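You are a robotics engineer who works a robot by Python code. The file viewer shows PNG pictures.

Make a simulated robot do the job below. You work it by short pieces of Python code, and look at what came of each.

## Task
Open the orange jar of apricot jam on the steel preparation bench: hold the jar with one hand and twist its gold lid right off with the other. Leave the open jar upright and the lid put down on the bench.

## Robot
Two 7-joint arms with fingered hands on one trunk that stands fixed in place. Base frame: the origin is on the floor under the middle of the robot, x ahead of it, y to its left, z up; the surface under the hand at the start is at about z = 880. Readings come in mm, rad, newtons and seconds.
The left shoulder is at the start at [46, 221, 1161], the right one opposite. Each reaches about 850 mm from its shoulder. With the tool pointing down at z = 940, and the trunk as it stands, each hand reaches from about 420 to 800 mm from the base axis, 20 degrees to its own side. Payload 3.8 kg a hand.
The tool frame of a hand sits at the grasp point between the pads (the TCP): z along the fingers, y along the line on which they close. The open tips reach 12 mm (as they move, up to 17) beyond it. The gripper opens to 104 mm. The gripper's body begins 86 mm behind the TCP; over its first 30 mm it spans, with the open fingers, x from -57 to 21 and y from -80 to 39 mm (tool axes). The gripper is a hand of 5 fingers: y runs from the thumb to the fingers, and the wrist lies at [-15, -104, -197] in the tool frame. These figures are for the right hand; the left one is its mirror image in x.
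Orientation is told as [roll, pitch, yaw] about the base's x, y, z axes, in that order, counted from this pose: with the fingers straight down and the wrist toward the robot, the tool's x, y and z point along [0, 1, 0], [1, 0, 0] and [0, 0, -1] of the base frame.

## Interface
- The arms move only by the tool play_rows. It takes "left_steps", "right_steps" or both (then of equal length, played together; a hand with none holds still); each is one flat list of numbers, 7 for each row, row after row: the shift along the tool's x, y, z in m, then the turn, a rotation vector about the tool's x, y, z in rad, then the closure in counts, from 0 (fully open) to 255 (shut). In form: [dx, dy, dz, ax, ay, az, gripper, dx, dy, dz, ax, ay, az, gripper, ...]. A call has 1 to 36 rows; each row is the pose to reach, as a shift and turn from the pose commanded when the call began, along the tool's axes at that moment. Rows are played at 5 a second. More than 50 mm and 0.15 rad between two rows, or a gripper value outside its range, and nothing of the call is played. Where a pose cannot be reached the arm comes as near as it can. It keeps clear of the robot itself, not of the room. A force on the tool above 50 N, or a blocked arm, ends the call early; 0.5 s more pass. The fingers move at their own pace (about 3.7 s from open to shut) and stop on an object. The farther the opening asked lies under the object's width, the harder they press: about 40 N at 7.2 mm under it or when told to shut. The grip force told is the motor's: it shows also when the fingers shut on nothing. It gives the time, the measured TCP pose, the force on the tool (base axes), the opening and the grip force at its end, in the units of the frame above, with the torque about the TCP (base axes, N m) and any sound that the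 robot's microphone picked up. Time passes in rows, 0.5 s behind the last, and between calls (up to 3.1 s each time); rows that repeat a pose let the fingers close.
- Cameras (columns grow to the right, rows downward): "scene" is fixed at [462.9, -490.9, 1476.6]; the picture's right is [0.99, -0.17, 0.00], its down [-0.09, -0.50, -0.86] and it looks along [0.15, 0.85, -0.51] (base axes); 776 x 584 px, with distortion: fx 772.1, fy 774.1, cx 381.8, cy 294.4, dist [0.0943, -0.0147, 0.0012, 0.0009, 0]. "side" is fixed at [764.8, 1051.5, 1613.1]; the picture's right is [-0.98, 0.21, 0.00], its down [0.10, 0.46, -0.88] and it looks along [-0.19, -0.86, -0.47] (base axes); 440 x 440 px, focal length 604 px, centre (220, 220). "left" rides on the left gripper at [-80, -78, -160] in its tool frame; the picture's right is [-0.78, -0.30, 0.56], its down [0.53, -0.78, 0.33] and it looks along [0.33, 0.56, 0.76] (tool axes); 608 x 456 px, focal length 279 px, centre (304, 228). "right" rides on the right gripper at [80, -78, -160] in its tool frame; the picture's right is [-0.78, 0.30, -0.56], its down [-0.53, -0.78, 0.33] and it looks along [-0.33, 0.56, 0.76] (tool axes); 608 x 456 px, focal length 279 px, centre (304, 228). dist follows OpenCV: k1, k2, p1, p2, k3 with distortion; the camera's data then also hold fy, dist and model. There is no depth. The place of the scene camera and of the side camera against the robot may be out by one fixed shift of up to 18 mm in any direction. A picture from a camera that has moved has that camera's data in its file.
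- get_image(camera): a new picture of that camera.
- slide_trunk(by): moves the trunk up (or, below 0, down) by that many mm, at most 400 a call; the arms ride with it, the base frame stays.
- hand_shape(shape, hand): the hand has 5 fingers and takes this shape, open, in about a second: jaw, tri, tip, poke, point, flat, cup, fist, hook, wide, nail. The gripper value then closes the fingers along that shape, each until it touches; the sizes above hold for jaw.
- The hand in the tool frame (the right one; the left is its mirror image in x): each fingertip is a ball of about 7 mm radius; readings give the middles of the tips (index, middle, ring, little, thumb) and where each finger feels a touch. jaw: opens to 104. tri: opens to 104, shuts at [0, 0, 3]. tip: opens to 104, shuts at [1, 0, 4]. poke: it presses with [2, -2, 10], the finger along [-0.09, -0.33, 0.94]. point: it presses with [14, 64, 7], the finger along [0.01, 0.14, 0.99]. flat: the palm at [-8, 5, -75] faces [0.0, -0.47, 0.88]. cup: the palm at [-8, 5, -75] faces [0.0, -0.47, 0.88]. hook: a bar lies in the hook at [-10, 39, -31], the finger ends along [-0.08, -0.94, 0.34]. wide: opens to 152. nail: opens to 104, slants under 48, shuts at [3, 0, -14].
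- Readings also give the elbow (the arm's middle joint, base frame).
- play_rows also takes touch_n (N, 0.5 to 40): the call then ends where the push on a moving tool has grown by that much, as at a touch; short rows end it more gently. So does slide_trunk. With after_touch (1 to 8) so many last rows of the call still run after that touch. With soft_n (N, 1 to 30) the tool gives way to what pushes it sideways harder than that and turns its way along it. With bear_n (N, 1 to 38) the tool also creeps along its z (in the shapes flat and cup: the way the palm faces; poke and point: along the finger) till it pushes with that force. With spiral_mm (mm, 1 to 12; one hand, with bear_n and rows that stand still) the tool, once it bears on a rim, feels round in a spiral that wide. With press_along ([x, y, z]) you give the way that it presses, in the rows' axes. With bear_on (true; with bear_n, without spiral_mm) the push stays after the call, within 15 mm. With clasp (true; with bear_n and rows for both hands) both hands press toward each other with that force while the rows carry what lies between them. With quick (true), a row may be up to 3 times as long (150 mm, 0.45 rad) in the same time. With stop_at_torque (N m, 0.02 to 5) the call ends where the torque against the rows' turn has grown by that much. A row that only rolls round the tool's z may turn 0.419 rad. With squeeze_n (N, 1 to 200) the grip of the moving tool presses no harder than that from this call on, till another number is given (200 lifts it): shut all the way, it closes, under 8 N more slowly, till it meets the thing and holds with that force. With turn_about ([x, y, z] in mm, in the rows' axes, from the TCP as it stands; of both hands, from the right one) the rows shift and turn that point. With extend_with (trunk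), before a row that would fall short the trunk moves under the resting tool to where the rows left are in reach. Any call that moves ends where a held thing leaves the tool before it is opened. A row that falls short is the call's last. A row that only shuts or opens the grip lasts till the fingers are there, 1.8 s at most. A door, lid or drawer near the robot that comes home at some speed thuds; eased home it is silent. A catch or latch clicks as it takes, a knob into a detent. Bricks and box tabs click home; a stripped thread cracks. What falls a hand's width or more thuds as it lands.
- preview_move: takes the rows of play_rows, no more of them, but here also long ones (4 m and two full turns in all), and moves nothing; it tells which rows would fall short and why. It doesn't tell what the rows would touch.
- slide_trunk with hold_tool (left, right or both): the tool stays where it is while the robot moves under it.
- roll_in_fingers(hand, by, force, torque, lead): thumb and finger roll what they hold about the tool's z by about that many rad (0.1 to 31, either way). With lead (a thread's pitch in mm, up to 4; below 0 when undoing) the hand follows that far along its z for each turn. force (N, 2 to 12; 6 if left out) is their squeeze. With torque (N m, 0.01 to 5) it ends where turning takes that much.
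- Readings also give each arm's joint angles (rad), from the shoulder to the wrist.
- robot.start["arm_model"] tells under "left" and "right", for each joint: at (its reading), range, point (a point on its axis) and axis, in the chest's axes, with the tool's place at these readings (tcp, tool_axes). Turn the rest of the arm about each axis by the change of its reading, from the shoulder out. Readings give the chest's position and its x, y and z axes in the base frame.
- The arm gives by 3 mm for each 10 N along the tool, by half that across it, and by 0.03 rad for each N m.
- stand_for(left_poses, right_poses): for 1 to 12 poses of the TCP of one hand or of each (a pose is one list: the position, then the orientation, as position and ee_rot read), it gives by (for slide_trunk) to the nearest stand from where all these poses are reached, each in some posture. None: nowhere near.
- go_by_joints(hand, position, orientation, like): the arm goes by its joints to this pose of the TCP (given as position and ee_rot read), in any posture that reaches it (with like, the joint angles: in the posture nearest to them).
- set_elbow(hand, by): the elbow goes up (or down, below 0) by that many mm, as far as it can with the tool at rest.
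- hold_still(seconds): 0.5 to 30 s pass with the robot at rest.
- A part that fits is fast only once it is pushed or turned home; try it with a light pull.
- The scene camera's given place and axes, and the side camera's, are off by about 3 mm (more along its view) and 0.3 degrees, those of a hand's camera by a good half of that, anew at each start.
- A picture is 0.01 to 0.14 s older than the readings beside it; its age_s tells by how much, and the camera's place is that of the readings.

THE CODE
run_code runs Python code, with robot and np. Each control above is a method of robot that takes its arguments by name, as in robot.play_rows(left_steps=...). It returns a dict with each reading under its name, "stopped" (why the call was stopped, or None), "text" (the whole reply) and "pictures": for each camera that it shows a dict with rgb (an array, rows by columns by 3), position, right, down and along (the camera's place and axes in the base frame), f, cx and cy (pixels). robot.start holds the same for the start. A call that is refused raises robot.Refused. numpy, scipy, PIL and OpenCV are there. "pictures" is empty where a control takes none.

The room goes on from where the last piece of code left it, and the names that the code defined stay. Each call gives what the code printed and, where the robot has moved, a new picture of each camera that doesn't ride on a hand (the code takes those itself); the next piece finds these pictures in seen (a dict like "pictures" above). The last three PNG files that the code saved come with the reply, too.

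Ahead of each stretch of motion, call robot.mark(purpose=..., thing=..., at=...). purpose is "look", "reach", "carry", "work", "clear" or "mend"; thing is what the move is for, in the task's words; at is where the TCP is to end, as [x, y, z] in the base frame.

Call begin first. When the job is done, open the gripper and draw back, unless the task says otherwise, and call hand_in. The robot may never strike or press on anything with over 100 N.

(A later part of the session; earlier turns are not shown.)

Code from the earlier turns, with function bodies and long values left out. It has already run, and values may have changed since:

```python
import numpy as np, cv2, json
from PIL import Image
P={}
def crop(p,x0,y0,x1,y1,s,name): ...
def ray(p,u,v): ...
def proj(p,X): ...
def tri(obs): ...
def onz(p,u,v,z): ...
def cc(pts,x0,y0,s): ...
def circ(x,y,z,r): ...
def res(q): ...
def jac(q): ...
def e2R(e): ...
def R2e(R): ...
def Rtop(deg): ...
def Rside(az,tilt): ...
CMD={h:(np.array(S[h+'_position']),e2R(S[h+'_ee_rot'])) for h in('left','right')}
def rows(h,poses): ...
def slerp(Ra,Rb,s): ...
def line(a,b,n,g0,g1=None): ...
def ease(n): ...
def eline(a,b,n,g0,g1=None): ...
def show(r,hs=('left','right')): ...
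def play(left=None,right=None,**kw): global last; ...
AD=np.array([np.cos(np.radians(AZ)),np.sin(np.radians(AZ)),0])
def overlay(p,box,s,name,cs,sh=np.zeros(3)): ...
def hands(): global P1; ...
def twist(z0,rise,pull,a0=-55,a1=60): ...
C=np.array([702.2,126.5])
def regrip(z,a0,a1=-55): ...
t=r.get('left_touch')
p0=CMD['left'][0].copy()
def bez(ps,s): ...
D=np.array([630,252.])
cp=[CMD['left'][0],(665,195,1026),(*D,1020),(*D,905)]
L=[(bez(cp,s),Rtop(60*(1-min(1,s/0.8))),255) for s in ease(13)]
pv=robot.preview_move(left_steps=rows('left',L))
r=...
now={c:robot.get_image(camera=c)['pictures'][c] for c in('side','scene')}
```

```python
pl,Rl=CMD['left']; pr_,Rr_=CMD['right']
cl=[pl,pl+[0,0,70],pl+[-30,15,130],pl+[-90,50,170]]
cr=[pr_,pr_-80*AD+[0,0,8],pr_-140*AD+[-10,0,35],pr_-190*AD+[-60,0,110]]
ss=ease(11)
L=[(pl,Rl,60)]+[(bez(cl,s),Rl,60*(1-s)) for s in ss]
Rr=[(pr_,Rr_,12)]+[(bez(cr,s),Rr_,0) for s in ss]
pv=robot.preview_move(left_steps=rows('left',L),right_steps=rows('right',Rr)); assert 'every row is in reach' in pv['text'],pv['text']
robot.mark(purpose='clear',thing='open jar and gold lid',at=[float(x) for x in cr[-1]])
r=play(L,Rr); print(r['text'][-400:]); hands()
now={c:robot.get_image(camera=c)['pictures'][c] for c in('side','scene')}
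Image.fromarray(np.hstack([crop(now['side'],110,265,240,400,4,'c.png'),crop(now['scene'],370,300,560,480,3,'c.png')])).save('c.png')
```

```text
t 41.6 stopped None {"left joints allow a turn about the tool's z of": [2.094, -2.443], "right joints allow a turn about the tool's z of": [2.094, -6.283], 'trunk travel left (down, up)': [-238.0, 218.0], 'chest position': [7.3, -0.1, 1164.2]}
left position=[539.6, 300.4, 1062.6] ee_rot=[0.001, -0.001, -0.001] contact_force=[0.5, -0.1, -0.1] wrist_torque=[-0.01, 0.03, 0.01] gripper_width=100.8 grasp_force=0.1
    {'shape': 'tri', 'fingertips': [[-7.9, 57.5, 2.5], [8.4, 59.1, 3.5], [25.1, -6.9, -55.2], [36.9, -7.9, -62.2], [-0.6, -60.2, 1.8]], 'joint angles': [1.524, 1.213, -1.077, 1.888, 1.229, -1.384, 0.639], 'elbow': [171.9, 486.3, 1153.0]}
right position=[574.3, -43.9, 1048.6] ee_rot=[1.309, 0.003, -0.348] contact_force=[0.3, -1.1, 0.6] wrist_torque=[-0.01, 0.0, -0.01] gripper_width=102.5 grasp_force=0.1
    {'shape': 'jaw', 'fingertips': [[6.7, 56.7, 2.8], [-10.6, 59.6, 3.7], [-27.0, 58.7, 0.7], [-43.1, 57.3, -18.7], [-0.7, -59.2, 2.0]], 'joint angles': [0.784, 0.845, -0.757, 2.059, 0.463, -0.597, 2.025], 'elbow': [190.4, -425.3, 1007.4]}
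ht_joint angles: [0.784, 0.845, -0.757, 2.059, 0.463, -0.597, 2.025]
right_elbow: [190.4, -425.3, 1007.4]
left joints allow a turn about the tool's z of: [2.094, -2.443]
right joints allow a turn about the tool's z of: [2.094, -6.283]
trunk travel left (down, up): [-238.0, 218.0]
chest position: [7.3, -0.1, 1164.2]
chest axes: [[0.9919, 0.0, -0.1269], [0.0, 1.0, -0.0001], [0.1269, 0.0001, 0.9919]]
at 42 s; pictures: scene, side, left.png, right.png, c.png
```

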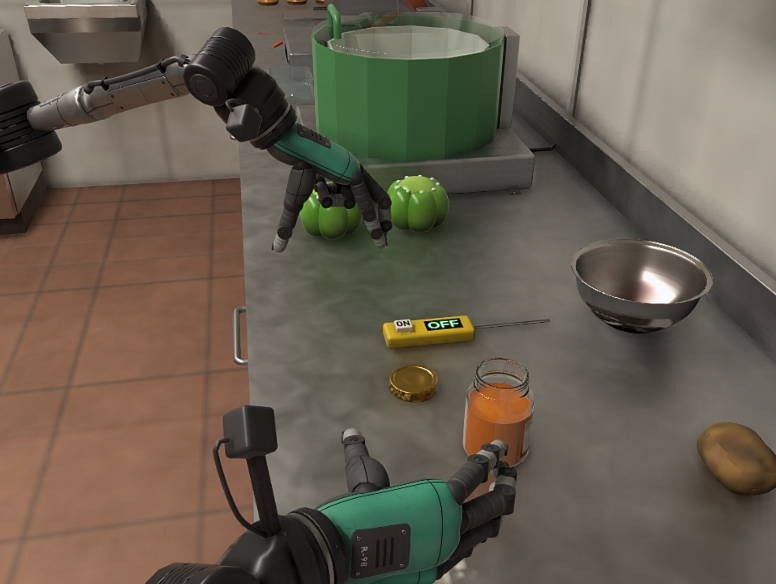

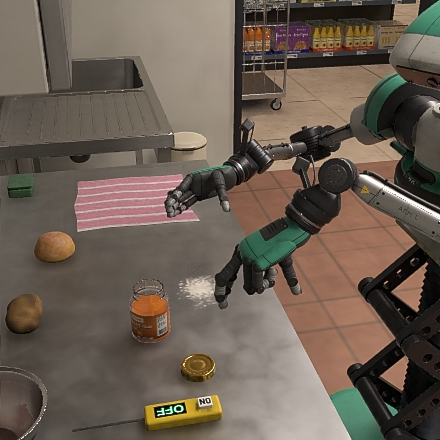

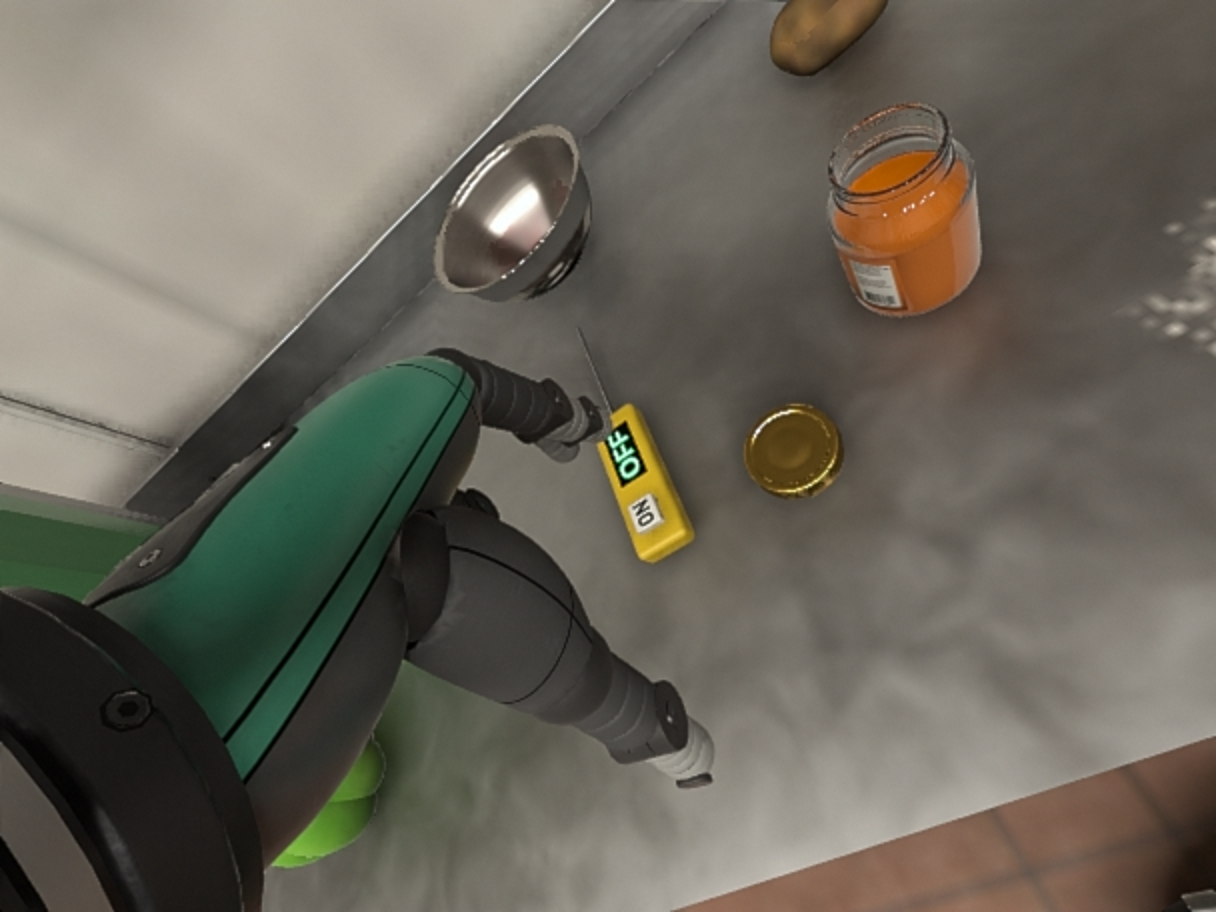

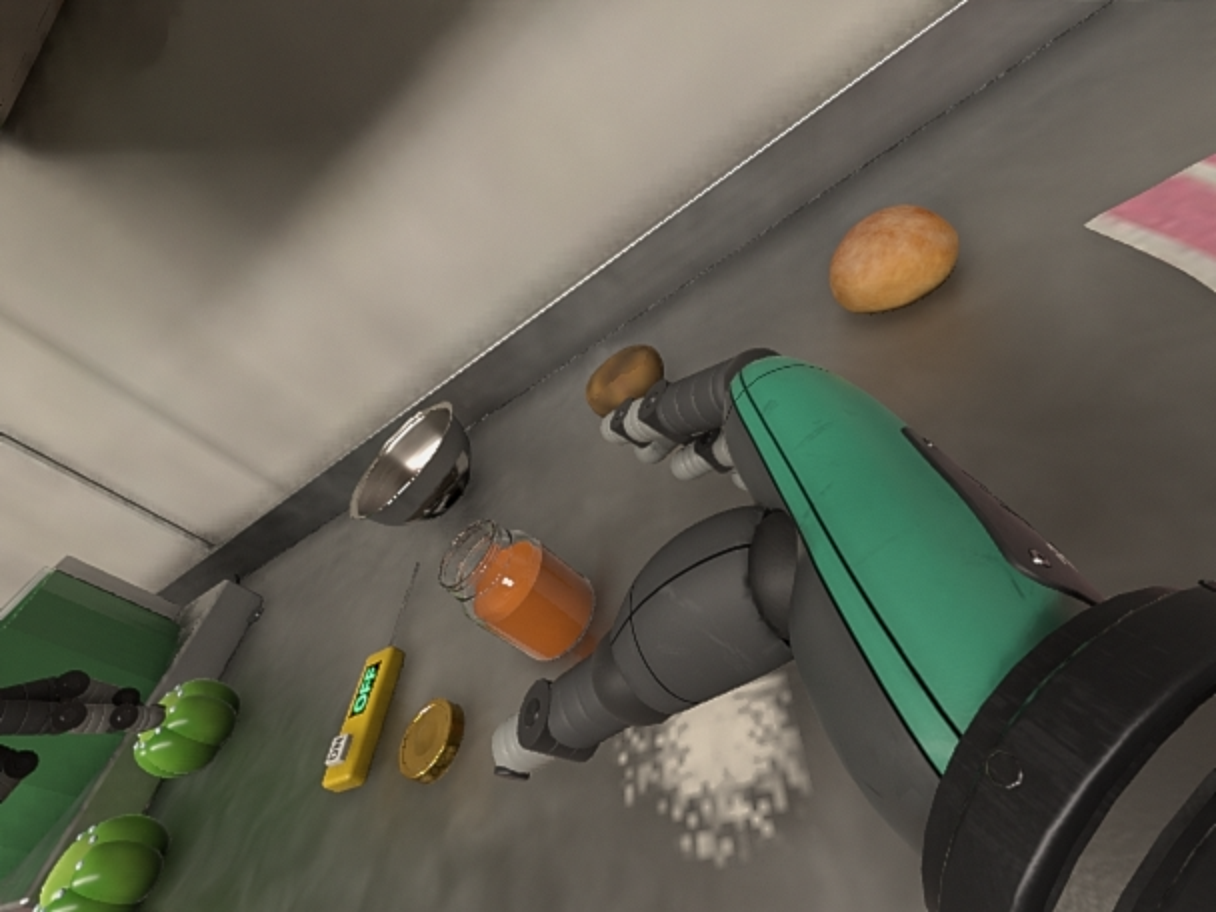

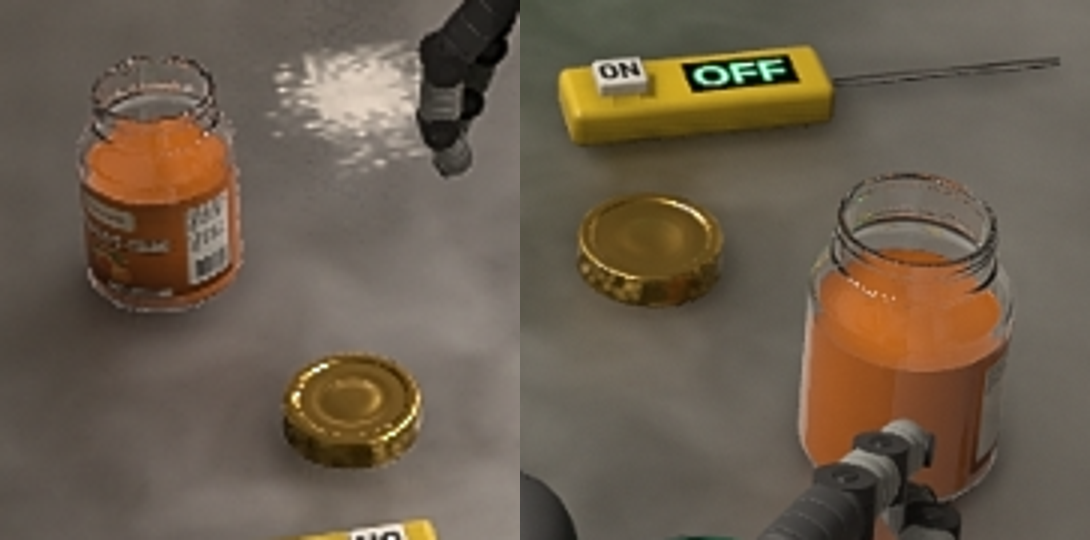

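Request:
hand_in()

```text
Handed in.
```

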